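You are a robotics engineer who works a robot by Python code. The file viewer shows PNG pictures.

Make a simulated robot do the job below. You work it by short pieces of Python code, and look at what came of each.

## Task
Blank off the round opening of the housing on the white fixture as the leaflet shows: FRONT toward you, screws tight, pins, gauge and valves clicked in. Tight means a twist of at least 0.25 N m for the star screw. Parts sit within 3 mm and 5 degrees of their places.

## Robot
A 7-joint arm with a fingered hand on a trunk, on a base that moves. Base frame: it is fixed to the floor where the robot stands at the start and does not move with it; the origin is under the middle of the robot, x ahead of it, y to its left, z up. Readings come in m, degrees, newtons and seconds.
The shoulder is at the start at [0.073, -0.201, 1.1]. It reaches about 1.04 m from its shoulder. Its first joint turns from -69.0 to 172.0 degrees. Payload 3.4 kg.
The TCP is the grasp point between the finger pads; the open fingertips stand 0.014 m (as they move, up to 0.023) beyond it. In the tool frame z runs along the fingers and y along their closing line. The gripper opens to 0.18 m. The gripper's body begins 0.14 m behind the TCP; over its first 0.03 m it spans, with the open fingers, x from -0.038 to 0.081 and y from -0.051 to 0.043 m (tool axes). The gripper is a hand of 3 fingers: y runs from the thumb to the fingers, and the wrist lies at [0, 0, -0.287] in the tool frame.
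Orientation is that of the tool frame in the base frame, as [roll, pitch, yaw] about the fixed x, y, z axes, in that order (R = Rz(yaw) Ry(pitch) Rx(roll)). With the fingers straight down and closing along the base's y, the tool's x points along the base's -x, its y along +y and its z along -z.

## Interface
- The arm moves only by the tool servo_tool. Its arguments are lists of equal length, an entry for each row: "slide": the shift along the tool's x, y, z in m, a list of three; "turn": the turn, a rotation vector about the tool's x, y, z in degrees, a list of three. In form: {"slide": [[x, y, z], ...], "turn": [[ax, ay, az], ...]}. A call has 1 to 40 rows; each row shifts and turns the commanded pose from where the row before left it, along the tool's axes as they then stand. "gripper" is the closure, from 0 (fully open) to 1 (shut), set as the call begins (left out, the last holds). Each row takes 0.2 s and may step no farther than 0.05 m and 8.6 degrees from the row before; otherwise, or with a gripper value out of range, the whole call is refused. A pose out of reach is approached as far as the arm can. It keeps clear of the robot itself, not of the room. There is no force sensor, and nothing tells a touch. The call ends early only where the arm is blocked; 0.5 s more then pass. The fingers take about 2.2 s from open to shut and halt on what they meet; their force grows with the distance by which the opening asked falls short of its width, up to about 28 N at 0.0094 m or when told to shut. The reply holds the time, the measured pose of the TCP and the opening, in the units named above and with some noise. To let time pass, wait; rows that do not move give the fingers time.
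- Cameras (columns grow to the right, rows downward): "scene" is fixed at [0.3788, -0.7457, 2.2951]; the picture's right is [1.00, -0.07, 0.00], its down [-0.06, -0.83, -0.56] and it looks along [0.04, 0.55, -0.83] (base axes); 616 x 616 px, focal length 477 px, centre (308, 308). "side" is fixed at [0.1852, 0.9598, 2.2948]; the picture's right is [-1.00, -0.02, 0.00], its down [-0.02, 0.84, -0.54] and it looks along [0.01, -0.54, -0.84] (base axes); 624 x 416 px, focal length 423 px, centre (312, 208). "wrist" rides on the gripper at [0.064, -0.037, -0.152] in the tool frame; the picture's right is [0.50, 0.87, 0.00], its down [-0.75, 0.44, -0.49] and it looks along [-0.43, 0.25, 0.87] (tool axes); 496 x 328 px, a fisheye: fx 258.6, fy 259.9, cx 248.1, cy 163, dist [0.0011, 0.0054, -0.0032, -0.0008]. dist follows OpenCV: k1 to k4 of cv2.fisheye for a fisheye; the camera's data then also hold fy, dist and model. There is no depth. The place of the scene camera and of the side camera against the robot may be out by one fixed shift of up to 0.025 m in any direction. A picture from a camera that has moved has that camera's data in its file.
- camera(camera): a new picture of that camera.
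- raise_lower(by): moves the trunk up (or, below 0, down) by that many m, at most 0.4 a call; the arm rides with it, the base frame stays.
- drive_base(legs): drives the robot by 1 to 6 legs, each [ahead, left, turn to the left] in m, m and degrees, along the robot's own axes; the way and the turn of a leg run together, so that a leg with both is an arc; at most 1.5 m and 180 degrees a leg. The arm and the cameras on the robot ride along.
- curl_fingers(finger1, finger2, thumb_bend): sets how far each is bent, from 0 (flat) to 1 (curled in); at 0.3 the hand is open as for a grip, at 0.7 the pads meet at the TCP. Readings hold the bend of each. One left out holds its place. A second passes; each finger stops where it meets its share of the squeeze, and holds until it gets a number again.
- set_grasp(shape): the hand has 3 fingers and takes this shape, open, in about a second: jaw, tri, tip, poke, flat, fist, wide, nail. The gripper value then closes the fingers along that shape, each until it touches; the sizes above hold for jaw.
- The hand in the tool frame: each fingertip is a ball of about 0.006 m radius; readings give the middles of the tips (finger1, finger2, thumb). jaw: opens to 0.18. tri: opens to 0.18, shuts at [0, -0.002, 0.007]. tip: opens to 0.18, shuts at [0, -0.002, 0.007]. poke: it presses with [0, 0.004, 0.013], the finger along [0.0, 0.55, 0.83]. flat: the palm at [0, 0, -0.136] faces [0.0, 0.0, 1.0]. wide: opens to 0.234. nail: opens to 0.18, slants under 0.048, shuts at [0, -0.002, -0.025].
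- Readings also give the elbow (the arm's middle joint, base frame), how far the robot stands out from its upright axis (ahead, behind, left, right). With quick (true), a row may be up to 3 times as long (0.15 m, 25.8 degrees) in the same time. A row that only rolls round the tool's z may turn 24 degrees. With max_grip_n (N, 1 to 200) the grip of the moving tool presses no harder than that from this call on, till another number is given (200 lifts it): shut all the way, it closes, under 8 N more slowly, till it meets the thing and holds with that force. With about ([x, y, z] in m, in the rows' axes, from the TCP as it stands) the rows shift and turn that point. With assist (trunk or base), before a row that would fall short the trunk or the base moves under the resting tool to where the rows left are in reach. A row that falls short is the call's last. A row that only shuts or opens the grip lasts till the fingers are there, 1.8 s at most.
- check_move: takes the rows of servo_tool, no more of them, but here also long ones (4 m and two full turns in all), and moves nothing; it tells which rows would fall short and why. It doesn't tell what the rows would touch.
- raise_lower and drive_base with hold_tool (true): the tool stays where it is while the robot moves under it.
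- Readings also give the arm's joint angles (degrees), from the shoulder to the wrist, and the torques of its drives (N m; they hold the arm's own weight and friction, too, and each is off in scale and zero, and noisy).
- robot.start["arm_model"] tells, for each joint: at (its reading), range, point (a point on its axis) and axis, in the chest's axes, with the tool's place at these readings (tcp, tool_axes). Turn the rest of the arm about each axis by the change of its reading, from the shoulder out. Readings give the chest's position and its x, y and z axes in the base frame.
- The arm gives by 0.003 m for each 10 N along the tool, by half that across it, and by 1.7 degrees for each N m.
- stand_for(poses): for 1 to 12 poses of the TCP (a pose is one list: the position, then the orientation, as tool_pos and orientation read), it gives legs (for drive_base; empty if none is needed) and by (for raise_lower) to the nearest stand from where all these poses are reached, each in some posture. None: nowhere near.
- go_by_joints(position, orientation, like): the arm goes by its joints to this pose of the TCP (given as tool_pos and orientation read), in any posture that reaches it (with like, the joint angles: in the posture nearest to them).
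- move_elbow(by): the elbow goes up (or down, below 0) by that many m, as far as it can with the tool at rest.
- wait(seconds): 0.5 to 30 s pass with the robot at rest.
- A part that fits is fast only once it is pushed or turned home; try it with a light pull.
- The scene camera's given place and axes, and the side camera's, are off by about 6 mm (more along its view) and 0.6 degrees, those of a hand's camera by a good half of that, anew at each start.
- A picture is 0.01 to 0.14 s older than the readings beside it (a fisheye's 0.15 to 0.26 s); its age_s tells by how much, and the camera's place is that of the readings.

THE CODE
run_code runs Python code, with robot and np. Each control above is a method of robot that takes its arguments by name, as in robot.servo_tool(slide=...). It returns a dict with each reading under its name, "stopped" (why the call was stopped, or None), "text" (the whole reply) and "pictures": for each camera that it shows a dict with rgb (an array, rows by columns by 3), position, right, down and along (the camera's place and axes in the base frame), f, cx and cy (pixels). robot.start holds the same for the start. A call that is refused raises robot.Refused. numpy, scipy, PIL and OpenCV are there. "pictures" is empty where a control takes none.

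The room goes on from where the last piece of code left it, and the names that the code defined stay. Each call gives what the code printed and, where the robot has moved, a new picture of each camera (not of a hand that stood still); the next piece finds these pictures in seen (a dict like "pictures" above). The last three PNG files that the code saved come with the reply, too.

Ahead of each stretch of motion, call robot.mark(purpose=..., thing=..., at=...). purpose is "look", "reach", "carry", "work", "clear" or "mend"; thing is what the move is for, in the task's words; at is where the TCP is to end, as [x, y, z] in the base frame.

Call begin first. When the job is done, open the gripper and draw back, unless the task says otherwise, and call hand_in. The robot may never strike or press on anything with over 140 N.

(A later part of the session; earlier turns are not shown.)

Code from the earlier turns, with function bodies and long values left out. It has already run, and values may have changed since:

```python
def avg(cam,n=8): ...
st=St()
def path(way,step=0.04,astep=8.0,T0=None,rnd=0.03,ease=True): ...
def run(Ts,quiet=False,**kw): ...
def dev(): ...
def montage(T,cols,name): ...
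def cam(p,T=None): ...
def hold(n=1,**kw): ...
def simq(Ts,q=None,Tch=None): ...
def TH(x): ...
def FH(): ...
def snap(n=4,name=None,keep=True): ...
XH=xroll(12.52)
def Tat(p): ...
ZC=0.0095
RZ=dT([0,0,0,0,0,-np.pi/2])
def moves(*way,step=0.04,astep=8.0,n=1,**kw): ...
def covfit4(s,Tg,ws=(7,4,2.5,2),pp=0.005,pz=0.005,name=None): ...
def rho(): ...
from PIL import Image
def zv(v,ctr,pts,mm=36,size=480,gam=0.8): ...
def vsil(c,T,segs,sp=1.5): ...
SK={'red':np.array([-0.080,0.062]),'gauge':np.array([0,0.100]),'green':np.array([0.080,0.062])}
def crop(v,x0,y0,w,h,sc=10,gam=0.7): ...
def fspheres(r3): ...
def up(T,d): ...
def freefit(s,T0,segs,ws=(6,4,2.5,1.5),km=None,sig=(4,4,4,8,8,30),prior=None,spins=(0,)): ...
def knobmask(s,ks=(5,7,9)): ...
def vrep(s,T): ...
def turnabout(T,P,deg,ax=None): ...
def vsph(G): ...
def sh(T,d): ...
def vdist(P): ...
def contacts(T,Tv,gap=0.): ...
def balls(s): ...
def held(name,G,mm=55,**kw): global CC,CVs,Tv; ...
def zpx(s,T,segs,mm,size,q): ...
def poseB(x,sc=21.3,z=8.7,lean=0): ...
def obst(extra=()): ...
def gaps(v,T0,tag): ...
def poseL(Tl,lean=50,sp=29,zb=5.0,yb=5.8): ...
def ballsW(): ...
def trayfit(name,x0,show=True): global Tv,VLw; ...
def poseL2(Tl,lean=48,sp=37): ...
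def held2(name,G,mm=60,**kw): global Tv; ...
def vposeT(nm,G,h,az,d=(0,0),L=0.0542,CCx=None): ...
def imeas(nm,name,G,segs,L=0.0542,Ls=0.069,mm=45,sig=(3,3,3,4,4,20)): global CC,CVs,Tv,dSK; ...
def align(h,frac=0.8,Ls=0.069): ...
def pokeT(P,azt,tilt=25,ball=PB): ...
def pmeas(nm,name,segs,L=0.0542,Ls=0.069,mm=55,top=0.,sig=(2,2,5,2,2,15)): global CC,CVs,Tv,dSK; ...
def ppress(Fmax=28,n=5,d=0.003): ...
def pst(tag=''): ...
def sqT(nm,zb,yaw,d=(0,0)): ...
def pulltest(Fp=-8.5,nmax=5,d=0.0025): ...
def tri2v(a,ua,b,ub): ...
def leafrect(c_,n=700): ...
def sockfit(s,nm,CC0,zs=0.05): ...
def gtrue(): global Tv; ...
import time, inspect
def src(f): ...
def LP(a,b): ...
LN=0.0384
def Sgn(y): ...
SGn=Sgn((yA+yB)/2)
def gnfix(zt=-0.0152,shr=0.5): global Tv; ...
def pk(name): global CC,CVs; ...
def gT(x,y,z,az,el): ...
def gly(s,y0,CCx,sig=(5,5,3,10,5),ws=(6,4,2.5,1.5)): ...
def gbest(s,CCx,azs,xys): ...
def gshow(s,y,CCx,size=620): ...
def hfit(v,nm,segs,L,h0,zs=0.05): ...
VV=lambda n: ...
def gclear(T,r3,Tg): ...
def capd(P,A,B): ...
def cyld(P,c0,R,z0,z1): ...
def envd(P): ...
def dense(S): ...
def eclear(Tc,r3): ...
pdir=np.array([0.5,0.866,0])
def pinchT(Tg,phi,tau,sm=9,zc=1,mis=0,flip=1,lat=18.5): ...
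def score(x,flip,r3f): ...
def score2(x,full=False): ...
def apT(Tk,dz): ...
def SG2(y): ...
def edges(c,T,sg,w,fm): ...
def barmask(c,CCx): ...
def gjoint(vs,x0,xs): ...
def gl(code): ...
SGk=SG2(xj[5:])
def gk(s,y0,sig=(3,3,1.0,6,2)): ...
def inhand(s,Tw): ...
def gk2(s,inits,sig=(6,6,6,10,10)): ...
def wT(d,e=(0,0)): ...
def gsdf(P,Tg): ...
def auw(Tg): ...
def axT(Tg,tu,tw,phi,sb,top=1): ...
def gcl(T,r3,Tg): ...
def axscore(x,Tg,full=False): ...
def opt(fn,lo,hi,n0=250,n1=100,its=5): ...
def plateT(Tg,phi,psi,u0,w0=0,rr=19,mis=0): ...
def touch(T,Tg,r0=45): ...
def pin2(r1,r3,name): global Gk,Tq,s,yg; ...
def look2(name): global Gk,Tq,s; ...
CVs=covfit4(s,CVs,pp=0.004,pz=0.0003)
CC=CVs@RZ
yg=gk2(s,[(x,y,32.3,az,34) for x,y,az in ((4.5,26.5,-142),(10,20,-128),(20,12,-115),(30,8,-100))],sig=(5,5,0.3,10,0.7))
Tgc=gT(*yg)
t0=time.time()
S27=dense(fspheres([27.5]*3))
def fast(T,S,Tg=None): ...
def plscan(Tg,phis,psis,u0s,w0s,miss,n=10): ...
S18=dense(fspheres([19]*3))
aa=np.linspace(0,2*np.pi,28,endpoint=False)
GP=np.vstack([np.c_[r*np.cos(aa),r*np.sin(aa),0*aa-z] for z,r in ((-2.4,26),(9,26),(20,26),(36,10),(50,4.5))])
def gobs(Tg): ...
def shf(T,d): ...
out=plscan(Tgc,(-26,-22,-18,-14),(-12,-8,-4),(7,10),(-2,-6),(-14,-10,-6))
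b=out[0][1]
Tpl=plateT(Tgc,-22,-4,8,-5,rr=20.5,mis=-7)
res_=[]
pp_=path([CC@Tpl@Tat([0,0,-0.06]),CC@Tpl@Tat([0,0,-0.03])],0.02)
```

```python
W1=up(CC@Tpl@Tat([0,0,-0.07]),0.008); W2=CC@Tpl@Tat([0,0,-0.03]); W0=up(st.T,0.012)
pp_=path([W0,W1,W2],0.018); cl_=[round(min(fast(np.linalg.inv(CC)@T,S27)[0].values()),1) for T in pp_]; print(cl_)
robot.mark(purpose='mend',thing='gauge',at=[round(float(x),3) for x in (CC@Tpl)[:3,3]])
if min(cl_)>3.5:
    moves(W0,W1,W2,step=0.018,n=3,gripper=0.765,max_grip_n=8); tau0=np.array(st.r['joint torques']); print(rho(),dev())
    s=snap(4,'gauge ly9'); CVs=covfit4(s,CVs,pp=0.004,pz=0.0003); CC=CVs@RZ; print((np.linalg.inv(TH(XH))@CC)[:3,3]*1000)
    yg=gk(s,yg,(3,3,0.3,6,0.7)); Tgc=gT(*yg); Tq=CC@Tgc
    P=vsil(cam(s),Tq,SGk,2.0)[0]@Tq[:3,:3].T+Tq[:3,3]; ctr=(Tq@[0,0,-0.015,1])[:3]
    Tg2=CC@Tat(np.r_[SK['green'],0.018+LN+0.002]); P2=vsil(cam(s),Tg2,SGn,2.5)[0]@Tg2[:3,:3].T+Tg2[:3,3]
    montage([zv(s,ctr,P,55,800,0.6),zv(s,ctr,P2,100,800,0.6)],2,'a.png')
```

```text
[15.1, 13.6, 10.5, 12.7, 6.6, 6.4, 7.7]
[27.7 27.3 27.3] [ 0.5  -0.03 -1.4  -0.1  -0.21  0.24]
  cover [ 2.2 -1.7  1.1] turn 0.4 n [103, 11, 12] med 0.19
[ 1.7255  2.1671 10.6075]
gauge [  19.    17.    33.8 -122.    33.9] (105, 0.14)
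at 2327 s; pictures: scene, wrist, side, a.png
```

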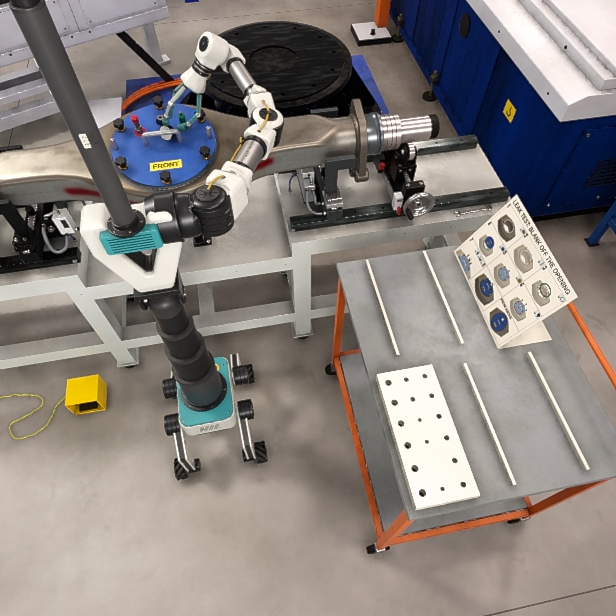

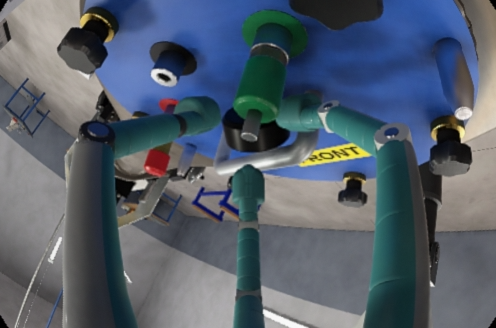

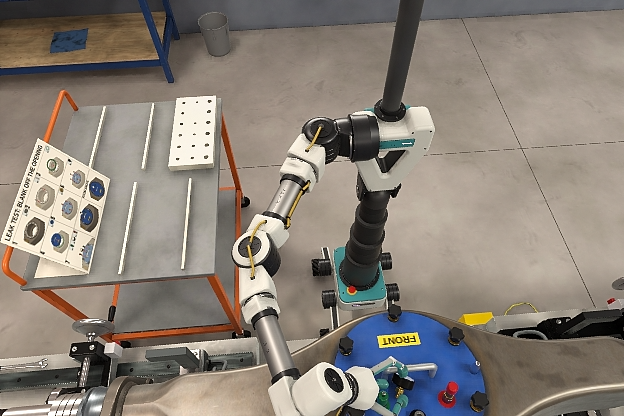

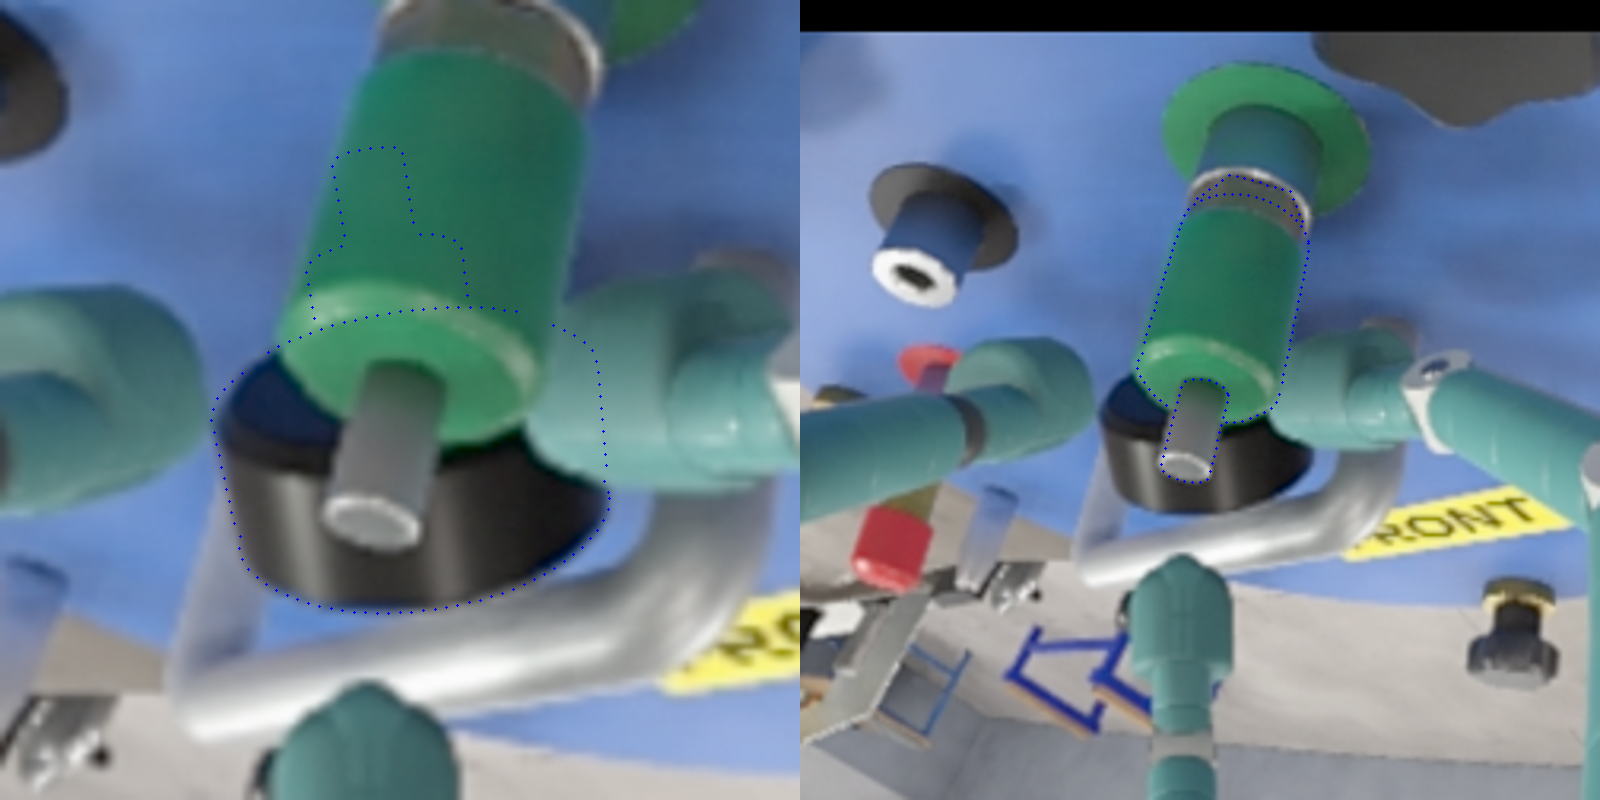

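```python
CC=TH(XH)@Tat([0.0006,0.0011,ZC+0.0005]); CVs=CC@np.linalg.inv(RZ)
Tgc=gT(16.5,15,32.3,-123.5,33.7); Tpl=plateT(Tgc,-22,-4,8,-5,rr=20.5,mis=-7); Tw=CC@Tpl
ok=True
for ds in ((24,17,12,12),(8,4,4),(1,0,0,0)):
    run([Tw@Tat([0,0,-d/1000]) for d in ds],quiet=True); f=FH(); print(ds[-1],f.round(1),rho(),dev()[:3])
    if np.linalg.norm(f)>3: ok=False; break
s=snap(3,'plate in'); Tq=CC@Tgc
P=vsil(cam(s),Tq,SGk,2.0)[0]@Tq[:3,:3].T+Tq[:3,3]; ctr=(Tq@[0,0,-0.015,1])[:3]; sd=avg('side',4); sc=avg('scene',4)
montage([zv(s,ctr,P,55,900,0.6),crop(sd,365,341,75,75,12,0.7)],2,'a.png'); Image.fromarray(crop(sc,115,90,100,80,10,0.7)).save('b.png')
```

```text
12 [ 0.2 -0.8  0.7] [27.7 27.3 27.3] [ 0.63 -0.55  0.03]
4 [ 0.9 -0.6  0.9] [27.7 27.3 27.3] [0.92 0.96 1.41]
0 [-0.2 -1.1  0.3] [27.7 27.3 27.3] [-1.34  0.77 -1.2 ]
at 2330 s; pictures: scene, wrist, side, a.png, b.png
```

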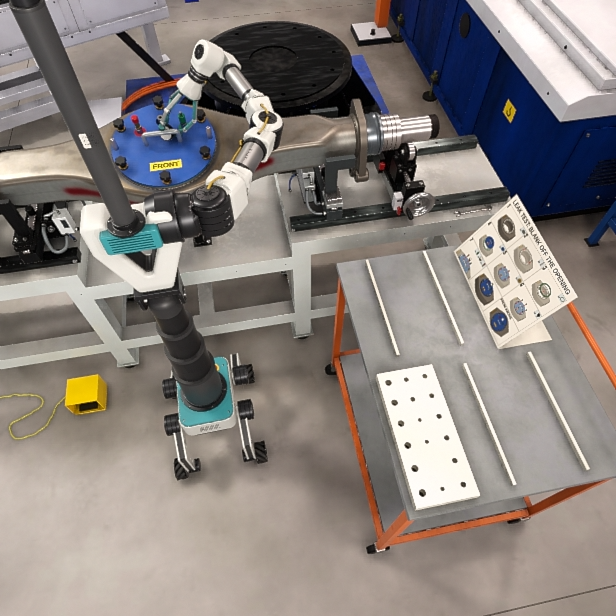

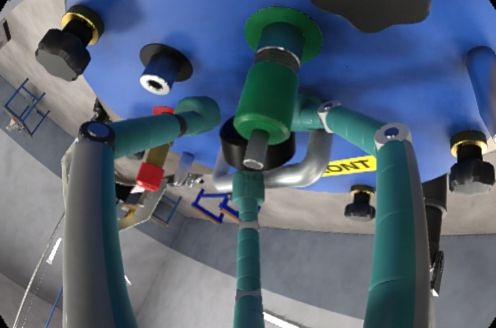

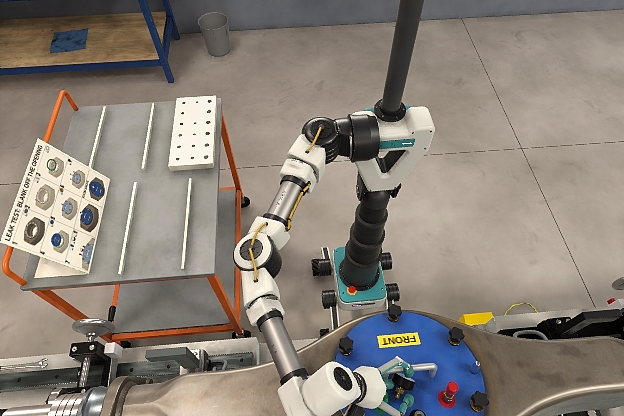

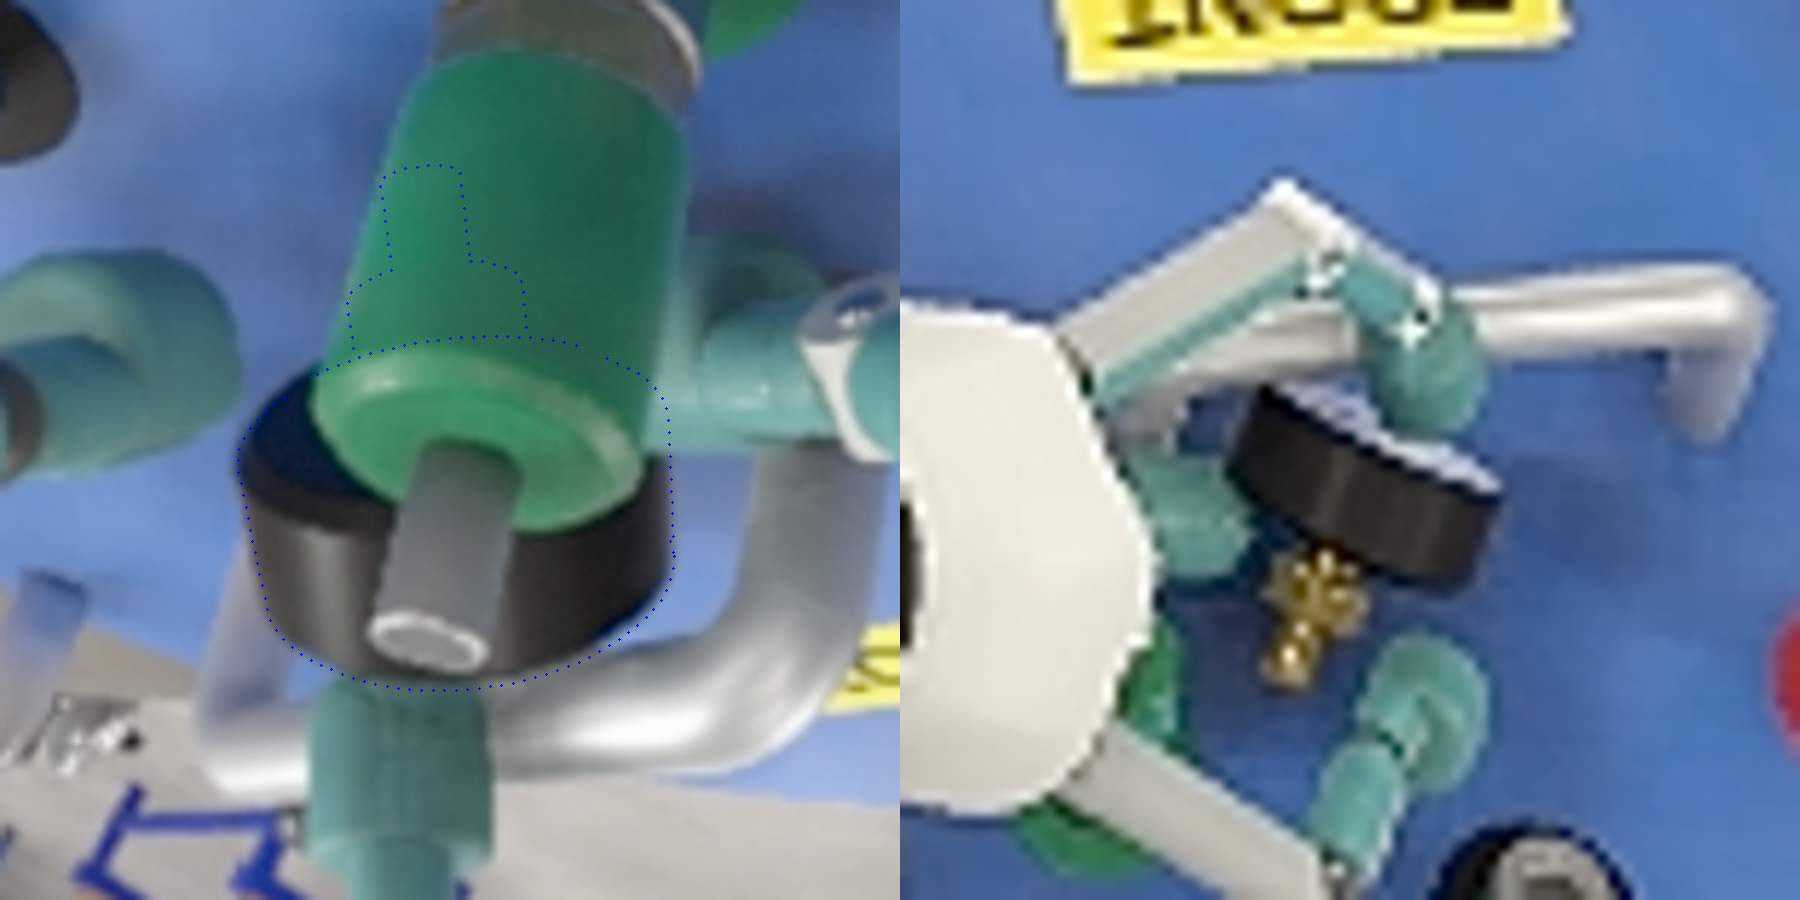

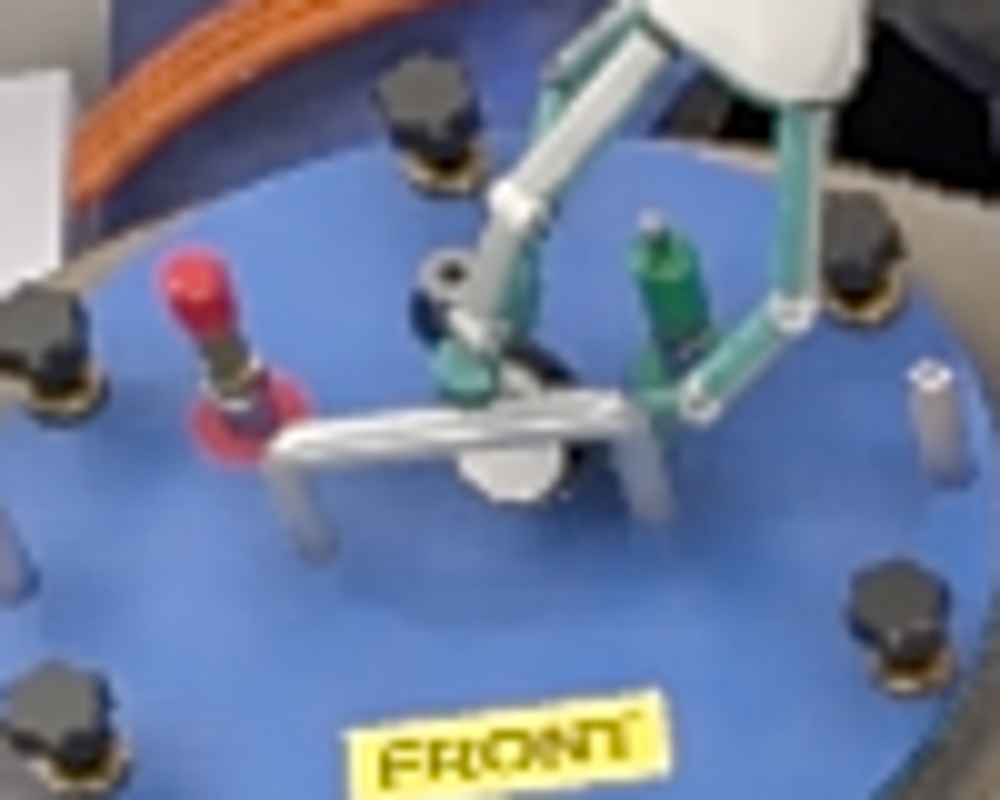

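```python
Ta=Tw@Tat(pdir*0.0025); dv=np.array([-1.2,0.68,1.0])
run([Tw@Tat(pdir*d/1000) for d in (0.8,1.6,2.5)]+[sh(Ta,dv*d) for d in (1.5,6,12,12.2,12.4)],quiet=True,gripper=0.856,max_grip_n=8); print(st.r['time_s'],rho(),FH().round(1))
s=snap(2,'plate up'); Gk=np.linalg.inv(Ta)@CC@Tgc; Tq=s['T']@Gk
P=vsil(cam(s),Tq,SGk,2.0)[0]@Tq[:3,:3].T+Tq[:3,3]; ctr=(Tq@[0,0,-0.015,1])[:3]; sd=avg('side',2)
montage([zv(s,ctr,P,55,900,0.6),crop(sd,365,341,75,75,12,0.7)],2,'a.png')
```

```text
2333.1 [20.  19.3 18.7] [ 0.3 -0.7  0.3]
at 2333 s; pictures: scene, wrist, side, a.png
```

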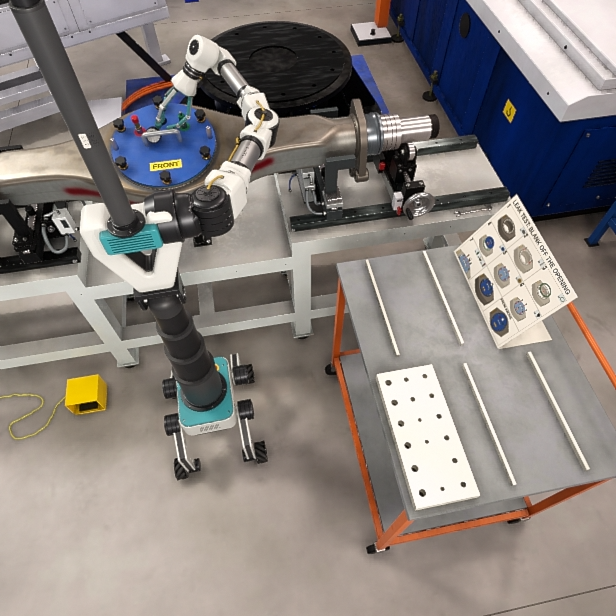

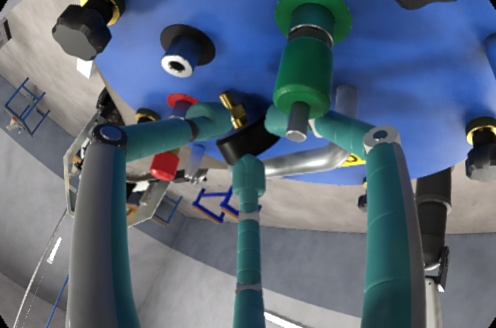

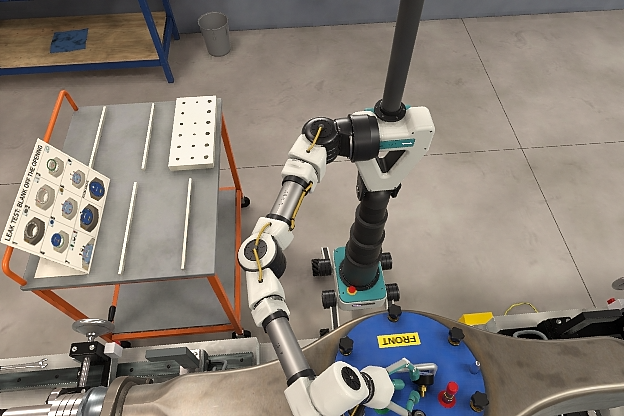

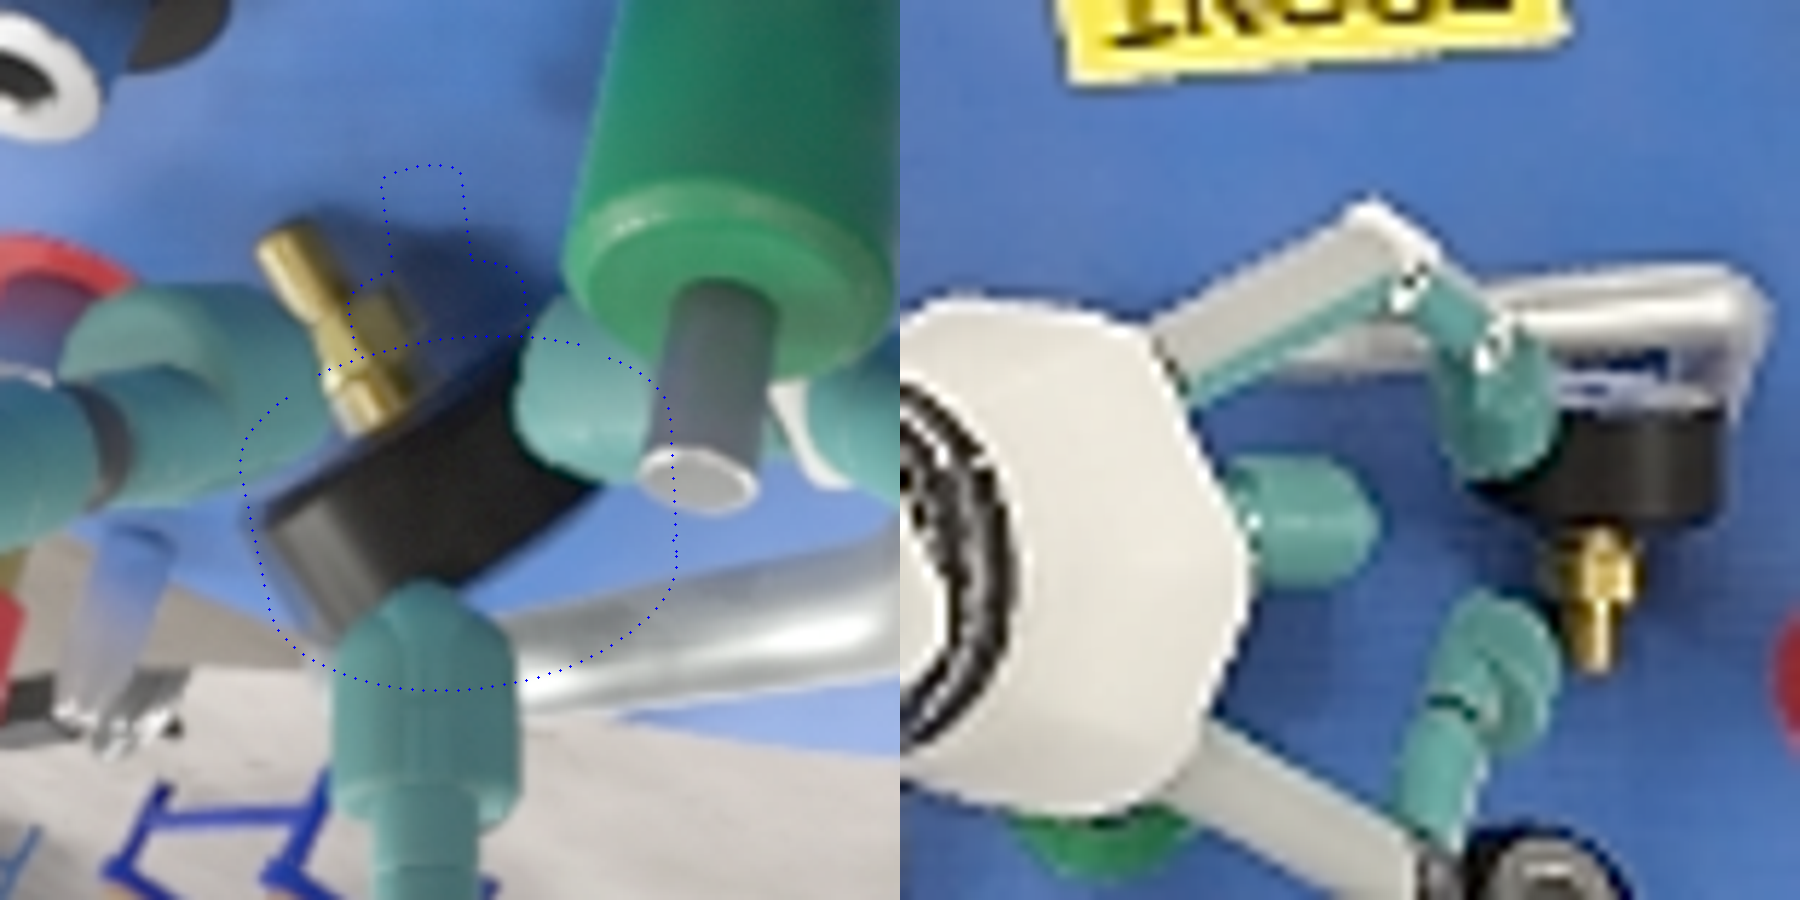

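```python
S20=dense(fspheres([20]*3)); Tc0=np.linalg.inv(CC)@st.T
for dv in ((0,0,1),(0.3,-0.1,1),(0.5,0.1,1),(0.3,0.0,1)):
    print(dv,[round(min(fast(shf(Tc0,np.array(dv)*d),S20)[0].values()),1) for d in (0,8,16,25,35,50,65)])
print([round(gcl(shf(Tc0,np.array((0.3,-0.1,1))*d),[20]*3,gT(-28,10,32,-90,33.5)),1) for d in (0,8,16)])
Tgc=gT(-28,10,32.3,-90,33.5); Tk=pinchT(Tgc,0,15,10,1.5,0); Thv=CC@Tk@Tat([0,0,-0.085]); W1=sh(st.T,(18,-6,60))
pp_=path([sh(st.T,(6,-2,20)),W1,Thv],0.02); cl_=[round(min(fast(np.linalg.inv(CC)@T,S20)[0].values()),1) for T in pp_]; print(cl_,simq(pp_)[:,[3,5,7]].round().T)
if min(cl_)>4:
    robot.mark(purpose='mend',thing='gauge',at=[round(float(x),3) for x in Thv[:3,3]])
    run(pp_+[pp_[-1]]*3,quiet=True); hold(2,gripper=0.605,quiet=True); print(rho())
    s=snap(4,'gauge ly10'); CVs=covfit4(s,CVs,pp=0.004,pz=0.0003); CC=CVs@RZ; print((np.linalg.inv(TH(XH))@CC)[:3,3]*1000)
    yg=gk2(s,[(x,y,32.3,az,34) for x,y,az in ((-28,10,-90),(-22,10,-95),(-33,9,-86))],sig=(5,5,0.3,10,0.7)); Tgc=gT(*yg); Tq=CC@Tgc
    P=vsil(cam(s),Tq,SGk,2.0)[0]@Tq[:3,:3].T+Tq[:3,3]; ctr=(Tq@[0,0,-0.015,1])[:3]
    montage([zv(s,ctr,P,55,800,0.6),zv(s,ctr,None,100,800,0.6)],2,'a.png'); print(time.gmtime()[3:6])
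```

```text
(0, 0, 1) [6.4, 7.4, 11.5, 15.4, 20.2, 30.8, 41.4]
(0.3, -0.1, 1) [6.4, 8.1, 12.0, 17.3, 21.4, 27.9, 35.8]
(0.5, 0.1, 1) [6.4, 6.3, 8.8, 12.1, 14.1, 16.3, 25.4]
(0.3, 0.0, 1) [6.4, 7.3, 10.8, 14.9, 18.5, 24.3, 31.7]
[np.float64(10.3), np.float64(16.5), np.float64(23.4)]
[7.7, 17.2, 25.5, 32.7, 35.7, 40.0, 44.0, 46.1, 48.3, 44.1, 39.5, 38.0] [[ 54.  55.  56.  57.  54.  51.  49.  48.  46.  46.  46.  46.]
 [ 89.  90.  91.  93.  96.  99. 102. 104. 105. 107. 107. 108.]
 [  0.   0.   0.   0.   0.   0.   0.   0.   0.   0.   0.   0.]]
[41.7 41.6 41.1]
  cover [0.4 0.2 1. ] turn -0.0 n [97, 10, 10] med 0.17
[-0.2183  0.3856 10.4923]
[(np.float64(0.0149), array([-36.6,  13.3,  32.2, -99.1,  31.8]), (145, 0.18)), (np.float64(0.0158), array([-29.1,  10.1,  31. , -99.7,  34.3]), (230, 0.24)), (np.float64(0.0159), array([-29.1,  10.1,  31. , -99.6,  34.3]), (229, 0.24))]
(19, 51, 28)
at 2338 s; pictures: scene, wrist, side, a.png
```

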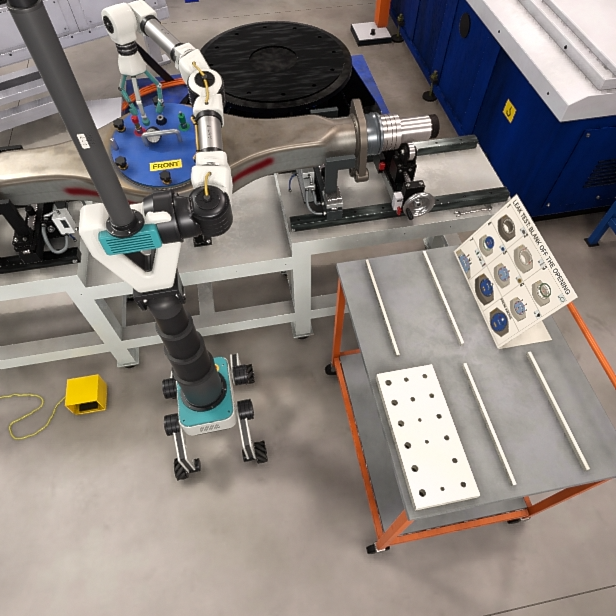

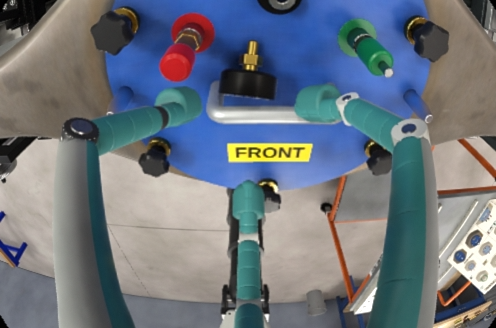

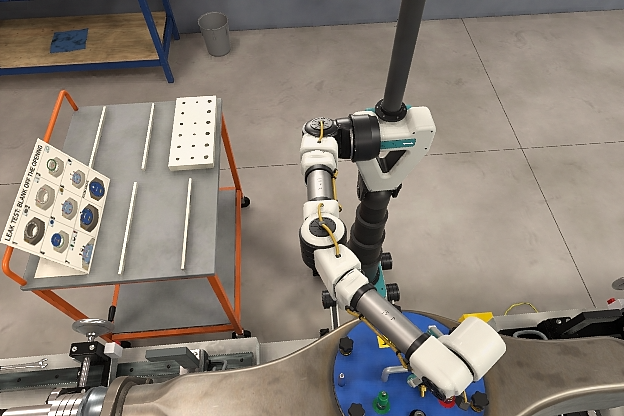

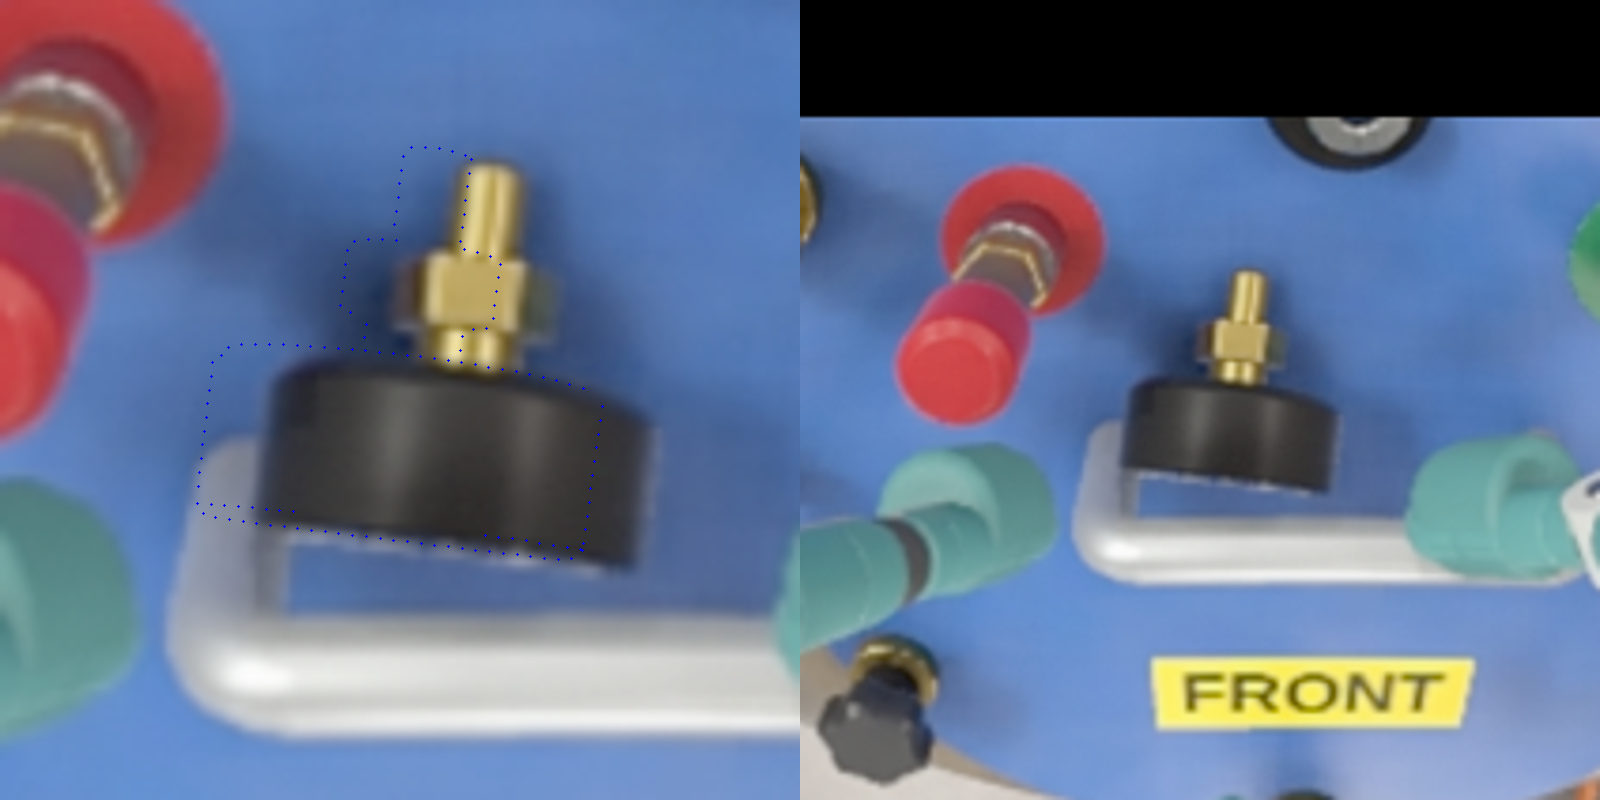

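```python
yg=gk(s,[-29.1,10.3,32,-99.6,34],(2,2,0.2,4,0.5)); Tgc=gT(*yg); print(gobs(Tgc))
S39=dense(fspheres([39.5]*3)); S33=dense(fspheres([33]*3))
def piscan(Tg,phis,taus,miss,sms=(11,),zcs=(0,)):
    out=[]
    for phi in phis:
      for tau in taus:
        for mis in miss:
          for sm in sms:
            for zc in zcs:
                T=pinchT(Tg,phi,tau,sm,zc,mis); em={}; gm=99
                for d,S in ((0,S39),(9,S39),(20,S39),(34,S39),(0,S33),(10,S33)):
                    e,g_=fast(T@Tat([0,0,-d/1000]),S,Tg); gm=min(gm,g_) if S is S39 else gm
                    for k_ in e: em[k_]=min(em.get(k_,99),e[k_])
                out.append((round(min(em.values()),1),(phi,tau,sm,zc,mis),round(gm,1),{k_:round(v,1) for k_,v in em.items() if v<8}))
    out.sort(key=lambda o:-o[0]); return out
out=piscan(Tgc,(-30,-20,-10,0,10,20,30),(-5,5,15,25,35),(-6,0,6),zcs=(0,4))
for o_ in out[:8]:
    T=pinchT(Tgc,*o_[1]); q=simq(path([CC@T])); print(o_,(-T[:3,2]).round(2),q[-1,[3,5,7]].round())
```

```text
gauge [-29.    9.9  29.9 -99.2  32.7] (228, 0.28)
{'bar': 6.2636468920587784, 'post': 2.1080879308365095, 'green': 76.78507168795778, 'red': 29.66752630978761, 'sock': 39.26821432193766, 'knob': 85.22053134184128, 'pin': 107.53833574758882}
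(4.0, (-20, 15, 11, 4, 6), 1.7, {'cover': 4.0, 'bar': 5.4, 'red': 6.7}) [0.37 0.22 0.9 ] [69. 86.  0.]
(3.4, (20, 25, 11, 4, 0), 2.1, {'cover': 5.1, 'bar': 6.2, 'post': 3.4}) [-0.29  0.15  0.94] [ 59. 103.   0.]
(3.1, (10, 25, 11, 4, 6), 1.7, {'bar': 7.4, 'post': 3.1, 'red': 4.9}) [-0.14  0.15  0.98] [64. 99.  0.]
(3.0, (-20, 5, 11, 0, -6), 1.8, {'cover': 3.4, 'bar': 3.0, 'green': 6.5, 'red': 5.5}) [0.41 0.37 0.83] [55. 94.  0.]
(2.6, (10, 25, 11, 0, 6), 1.9, {'cover': 6.5, 'bar': 7.2, 'post': 2.6, 'red': 3.4}) [-0.14  0.15  0.98] [65. 98.  0.]
(2.5, (-20, 5, 11, 4, -6), 1.8, {'cover': 6.7, 'bar': 2.5, 'green': 7.3, 'red': 5.9}) [0.41 0.37 0.83] [54. 95.  0.]
(2.5, (20, 25, 11, 4, -6), 1.7, {'cover': 4.6, 'bar': 2.5, 'post': 6.6, 'red': 3.6}) [-0.29  0.15  0.94] [ 58. 103.   0.]
(2.2, (20, 35, 11, 4, 0), 2.1, {'cover': 5.3, 'bar': 3.9, 'post': 2.2}) [-0.29 -0.02  0.96] [72. 98.  0.]
at 2338 s; pictures: none, as the robot has not moved
```

```python
Tgc=gT(-29.1,10.4,31.5,-99.3,33.5)
out=piscan(Tgc,(-26,-22,-18,14,18,22,26),(8,12,16,20,24,28),(-3,0,2),sms=(11.5,),zcs=(2,))
for o_ in out[:5]: print(o_,(-pinchT(Tgc,*o_[1])[:3,2]).round(2))
bp=out[0][1]; Tk=pinchT(Tgc,*bp); ap=-Tk[:3,2]
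pp_=path([apT(Tk,65),apT(Tk,30)],0.018); cl_=[round(min(fast(np.linalg.inv(CC)@T,S39)[0].values()),1) for T in pp_]; print(cl_,simq(pp_)[:,[5,7]].round().T)
if min(cl_)>3 and out[0][0]>2.5:
    robot.mark(purpose='mend',thing='gauge',at=[round(float(x),3) for x in apT(Tk,0)[:3,3]])
    run(pp_+[pp_[-1]]*3,quiet=True,gripper=0.625,max_grip_n=12); tau0=np.array(st.r['joint torques']); print(rho())
    s=snap(3,'gauge ly11'); CVs=covfit4(s,CVs,pp=0.004,pz=0.0003); CC=CVs@RZ
    yg=gk(s,[-29.1,10.4,32,-99.3,33.5],(2,2,0.2,4,0.5)); Tgc=gT(*yg); Tk=pinchT(Tgc,*bp)
    for ds in ((23,17,12,12),(8,4,4),(1,0,0,0)):
        run([apT(Tk,d) for d in ds],quiet=True); f=FH(); print(ds[-1],f.round(1),rho(),dev()[:3])
        if np.linalg.norm(f)>3: break
    s=snap(3,'gauge ly12'); CVs=covfit4(s,CVs,pp=0.004,pz=0.0003); CC=CVs@RZ
    yg=gk(s,yg,(3,3,0.3,6,0.7)); Tgc=gT(*yg); Tq=CC@Tgc; Gk=inhand(s,Tq)
    P=vsil(cam(s),Tq,SGk,2.0)[0]@Tq[:3,:3].T+Tq[:3,3]; ctr=(Tq@[0,0,-0.015,1])[:3]
    montage([zv(s,ctr,P,55,800,0.6),zv(s,ctr,None,100,800,0.6)],2,'a.png')
    Tc0=np.linalg.inv(CC)@st.T
    for dv in ((0,0,1),(0,0.3,1),(0.3,0.3,1),(0.5,0.5,1),(-0.2,0.3,1)):
        dv=np.array(dv); print(dv,[(round(min(fast(shf(Tc0,dv*d),S33)[0].values()),1),round(min(gobs(shf(Tgc,dv*d)).values()),1)) for d in (4,9,15,22,30,45)])
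```

```text
(4.6, (14, 28, 11.5, 2, 2), 2.1, {'cover': 7.4, 'bar': 6.1, 'post': 4.6, 'red': 5.2}) [-0.2   0.11  0.97]
(4.4, (18, 28, 11.5, 2, 0), 2.2, {'cover': 5.4, 'bar': 5.9, 'post': 4.4, 'red': 7.4}) [-0.26  0.12  0.96]
(4.3, (18, 24, 11.5, 2, 0), 2.2, {'cover': 5.4, 'bar': 6.6, 'post': 4.5, 'red': 4.3}) [-0.26  0.18  0.95]
(4.0, (-18, 8, 11.5, 2, 0), 2.3, {'cover': 5.5, 'bar': 5.1, 'green': 6.2, 'red': 4.0}) [0.37 0.35 0.86]
(4.0, (18, 28, 11.5, 2, -3), 2.0, {'cover': 5.2, 'bar': 4.0, 'post': 6.1, 'red': 4.7}) [-0.26  0.12  0.96]
[21.5, 15.4, 12.7, 7.9, 9.2, 8.5] [[107. 105. 104. 103. 102. 101.]
 [  0.   0.   0.   0.   0.   0.]]
[40.1 40.7 41.1]
  cover [0.4 1.6 0.7] turn 0.0 n [95, 8, 17] med 0.18
gauge [-28.4  10.4  31.9 -97.9  33.3] (260, 0.26)
12 [-0.2 -0.3  0.1] [40.1 40.7 41.1] [-0.6  -0.02  0.25]
4 [-0.1 -0.4 -0.3] [40.1 40.7 41.1] [0.02 0.7  0.05]
0 [-0.4 -0.  -0.7] [40.1 40.7 41.1] [ 0.18  1.42 -1.05]
  cover [0.8 1.4 0.9] turn 0.0 n [91, 8, 16] med 0.18
gauge [-29.4  11.4  32.9 -98.8  33.9] (312, 0.26)
 case centre in hand: along pinch -0.4 toward camera 17.4 z -0.6 | tips mid -0.4 19.9 | axis [-0.04 -0.88 -0.48]
[0 0 1] [(3.5, 2.6), (3.5, 0.9), (3.5, -1.9), (3.5, -4.9), (3.5, -5.3), (7.3, -1.5)]
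[0.  0.3 1. ] [(4.7, 3.5), (6.2, 3.1), (6.4, 1.3), (6.3, -0.2), (7.1, -1.8), (8.7, 5.9)]
[0.3 0.3 1. ] [(4.7, 4.3), (6.2, 3.1), (5.5, 1.3), (6.1, -0.2), (8.8, -1.8), (16.2, 5.9)]
[0.5 0.5 1. ] [(5.5, 5.4), (4.1, 4.6), (2.4, 4.0), (3.2, 3.5), (6.2, 3.8), (12.1, 13.0)]
[-0.2  0.3  1. ] [(4.7, 2.8), (6.1, 2.8), (7.4, 1.3), (7.1, -0.2), (7.2, -1.8), (5.3, 5.9)]
at 2342 s; pictures: scene, wrist, side, a.png
```

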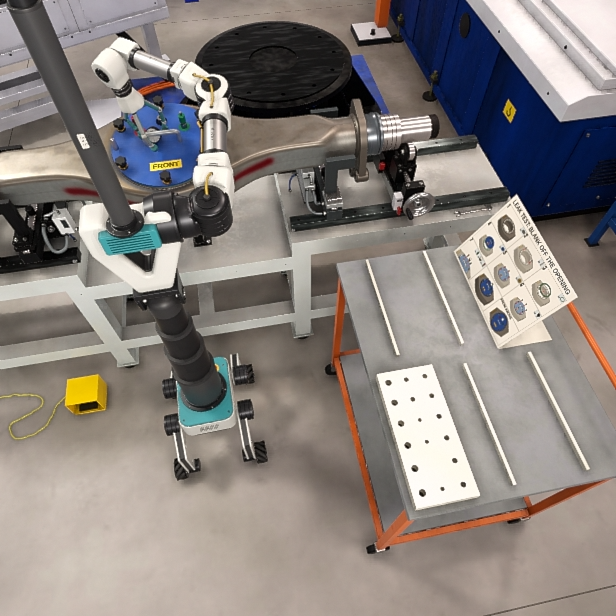

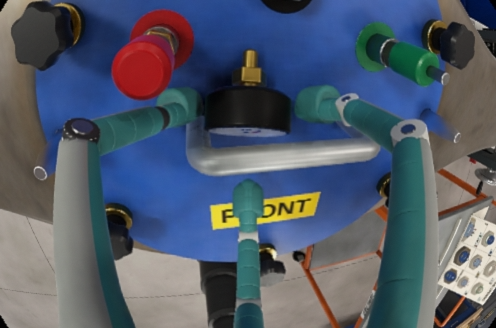

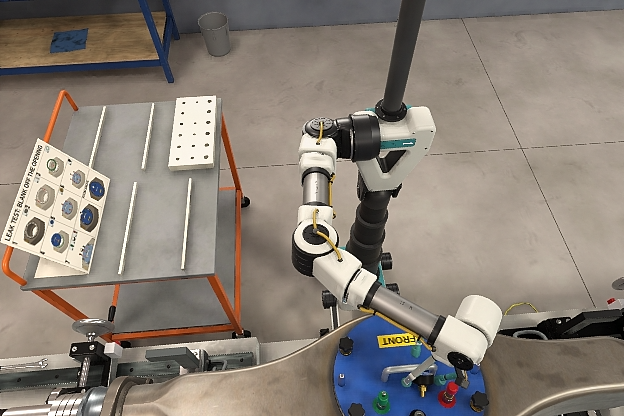

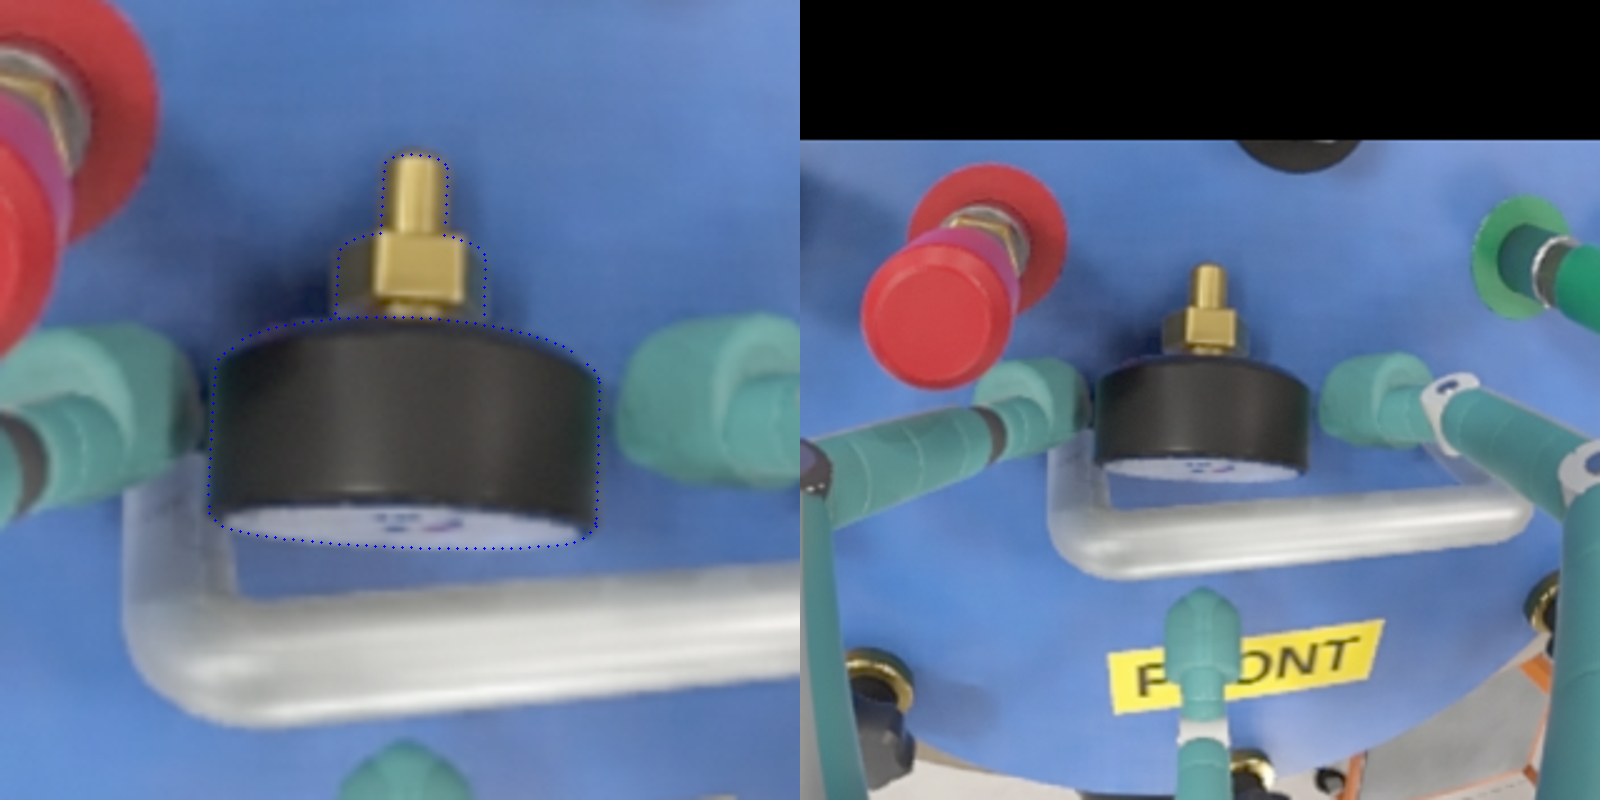

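```python
Ta=st.T.copy(); dv=np.array([0.3,0.5,1.0])
run([sh(Ta,dv*d) for d in (0.25,3,7,10,10.3,10.6)],quiet=True,gripper=0.703,max_grip_n=12); print(st.r['time_s'],rho(),FH().round(1))
montage([look2('pinch3 up')],1,'a.png'); print(s['r']['time_s'] if 'r' in s and 'time_s' in s['r'] else '')
```

```text
2344.4 [32.6 33.2 32.8] [-0.3 -0.3 -2.4]
(59, 0.25)
 case centre in hand: along pinch 1.0 toward camera 16.6 z 1.5 | tips mid -0.2 16.4 | axis [ 0.01 -0.84 -0.54]
 top [-24.1  16.   42.4] tip [-19.5  55.1  11.5] el 38.2
at 2344 s; pictures: scene, wrist, side, a.png
```

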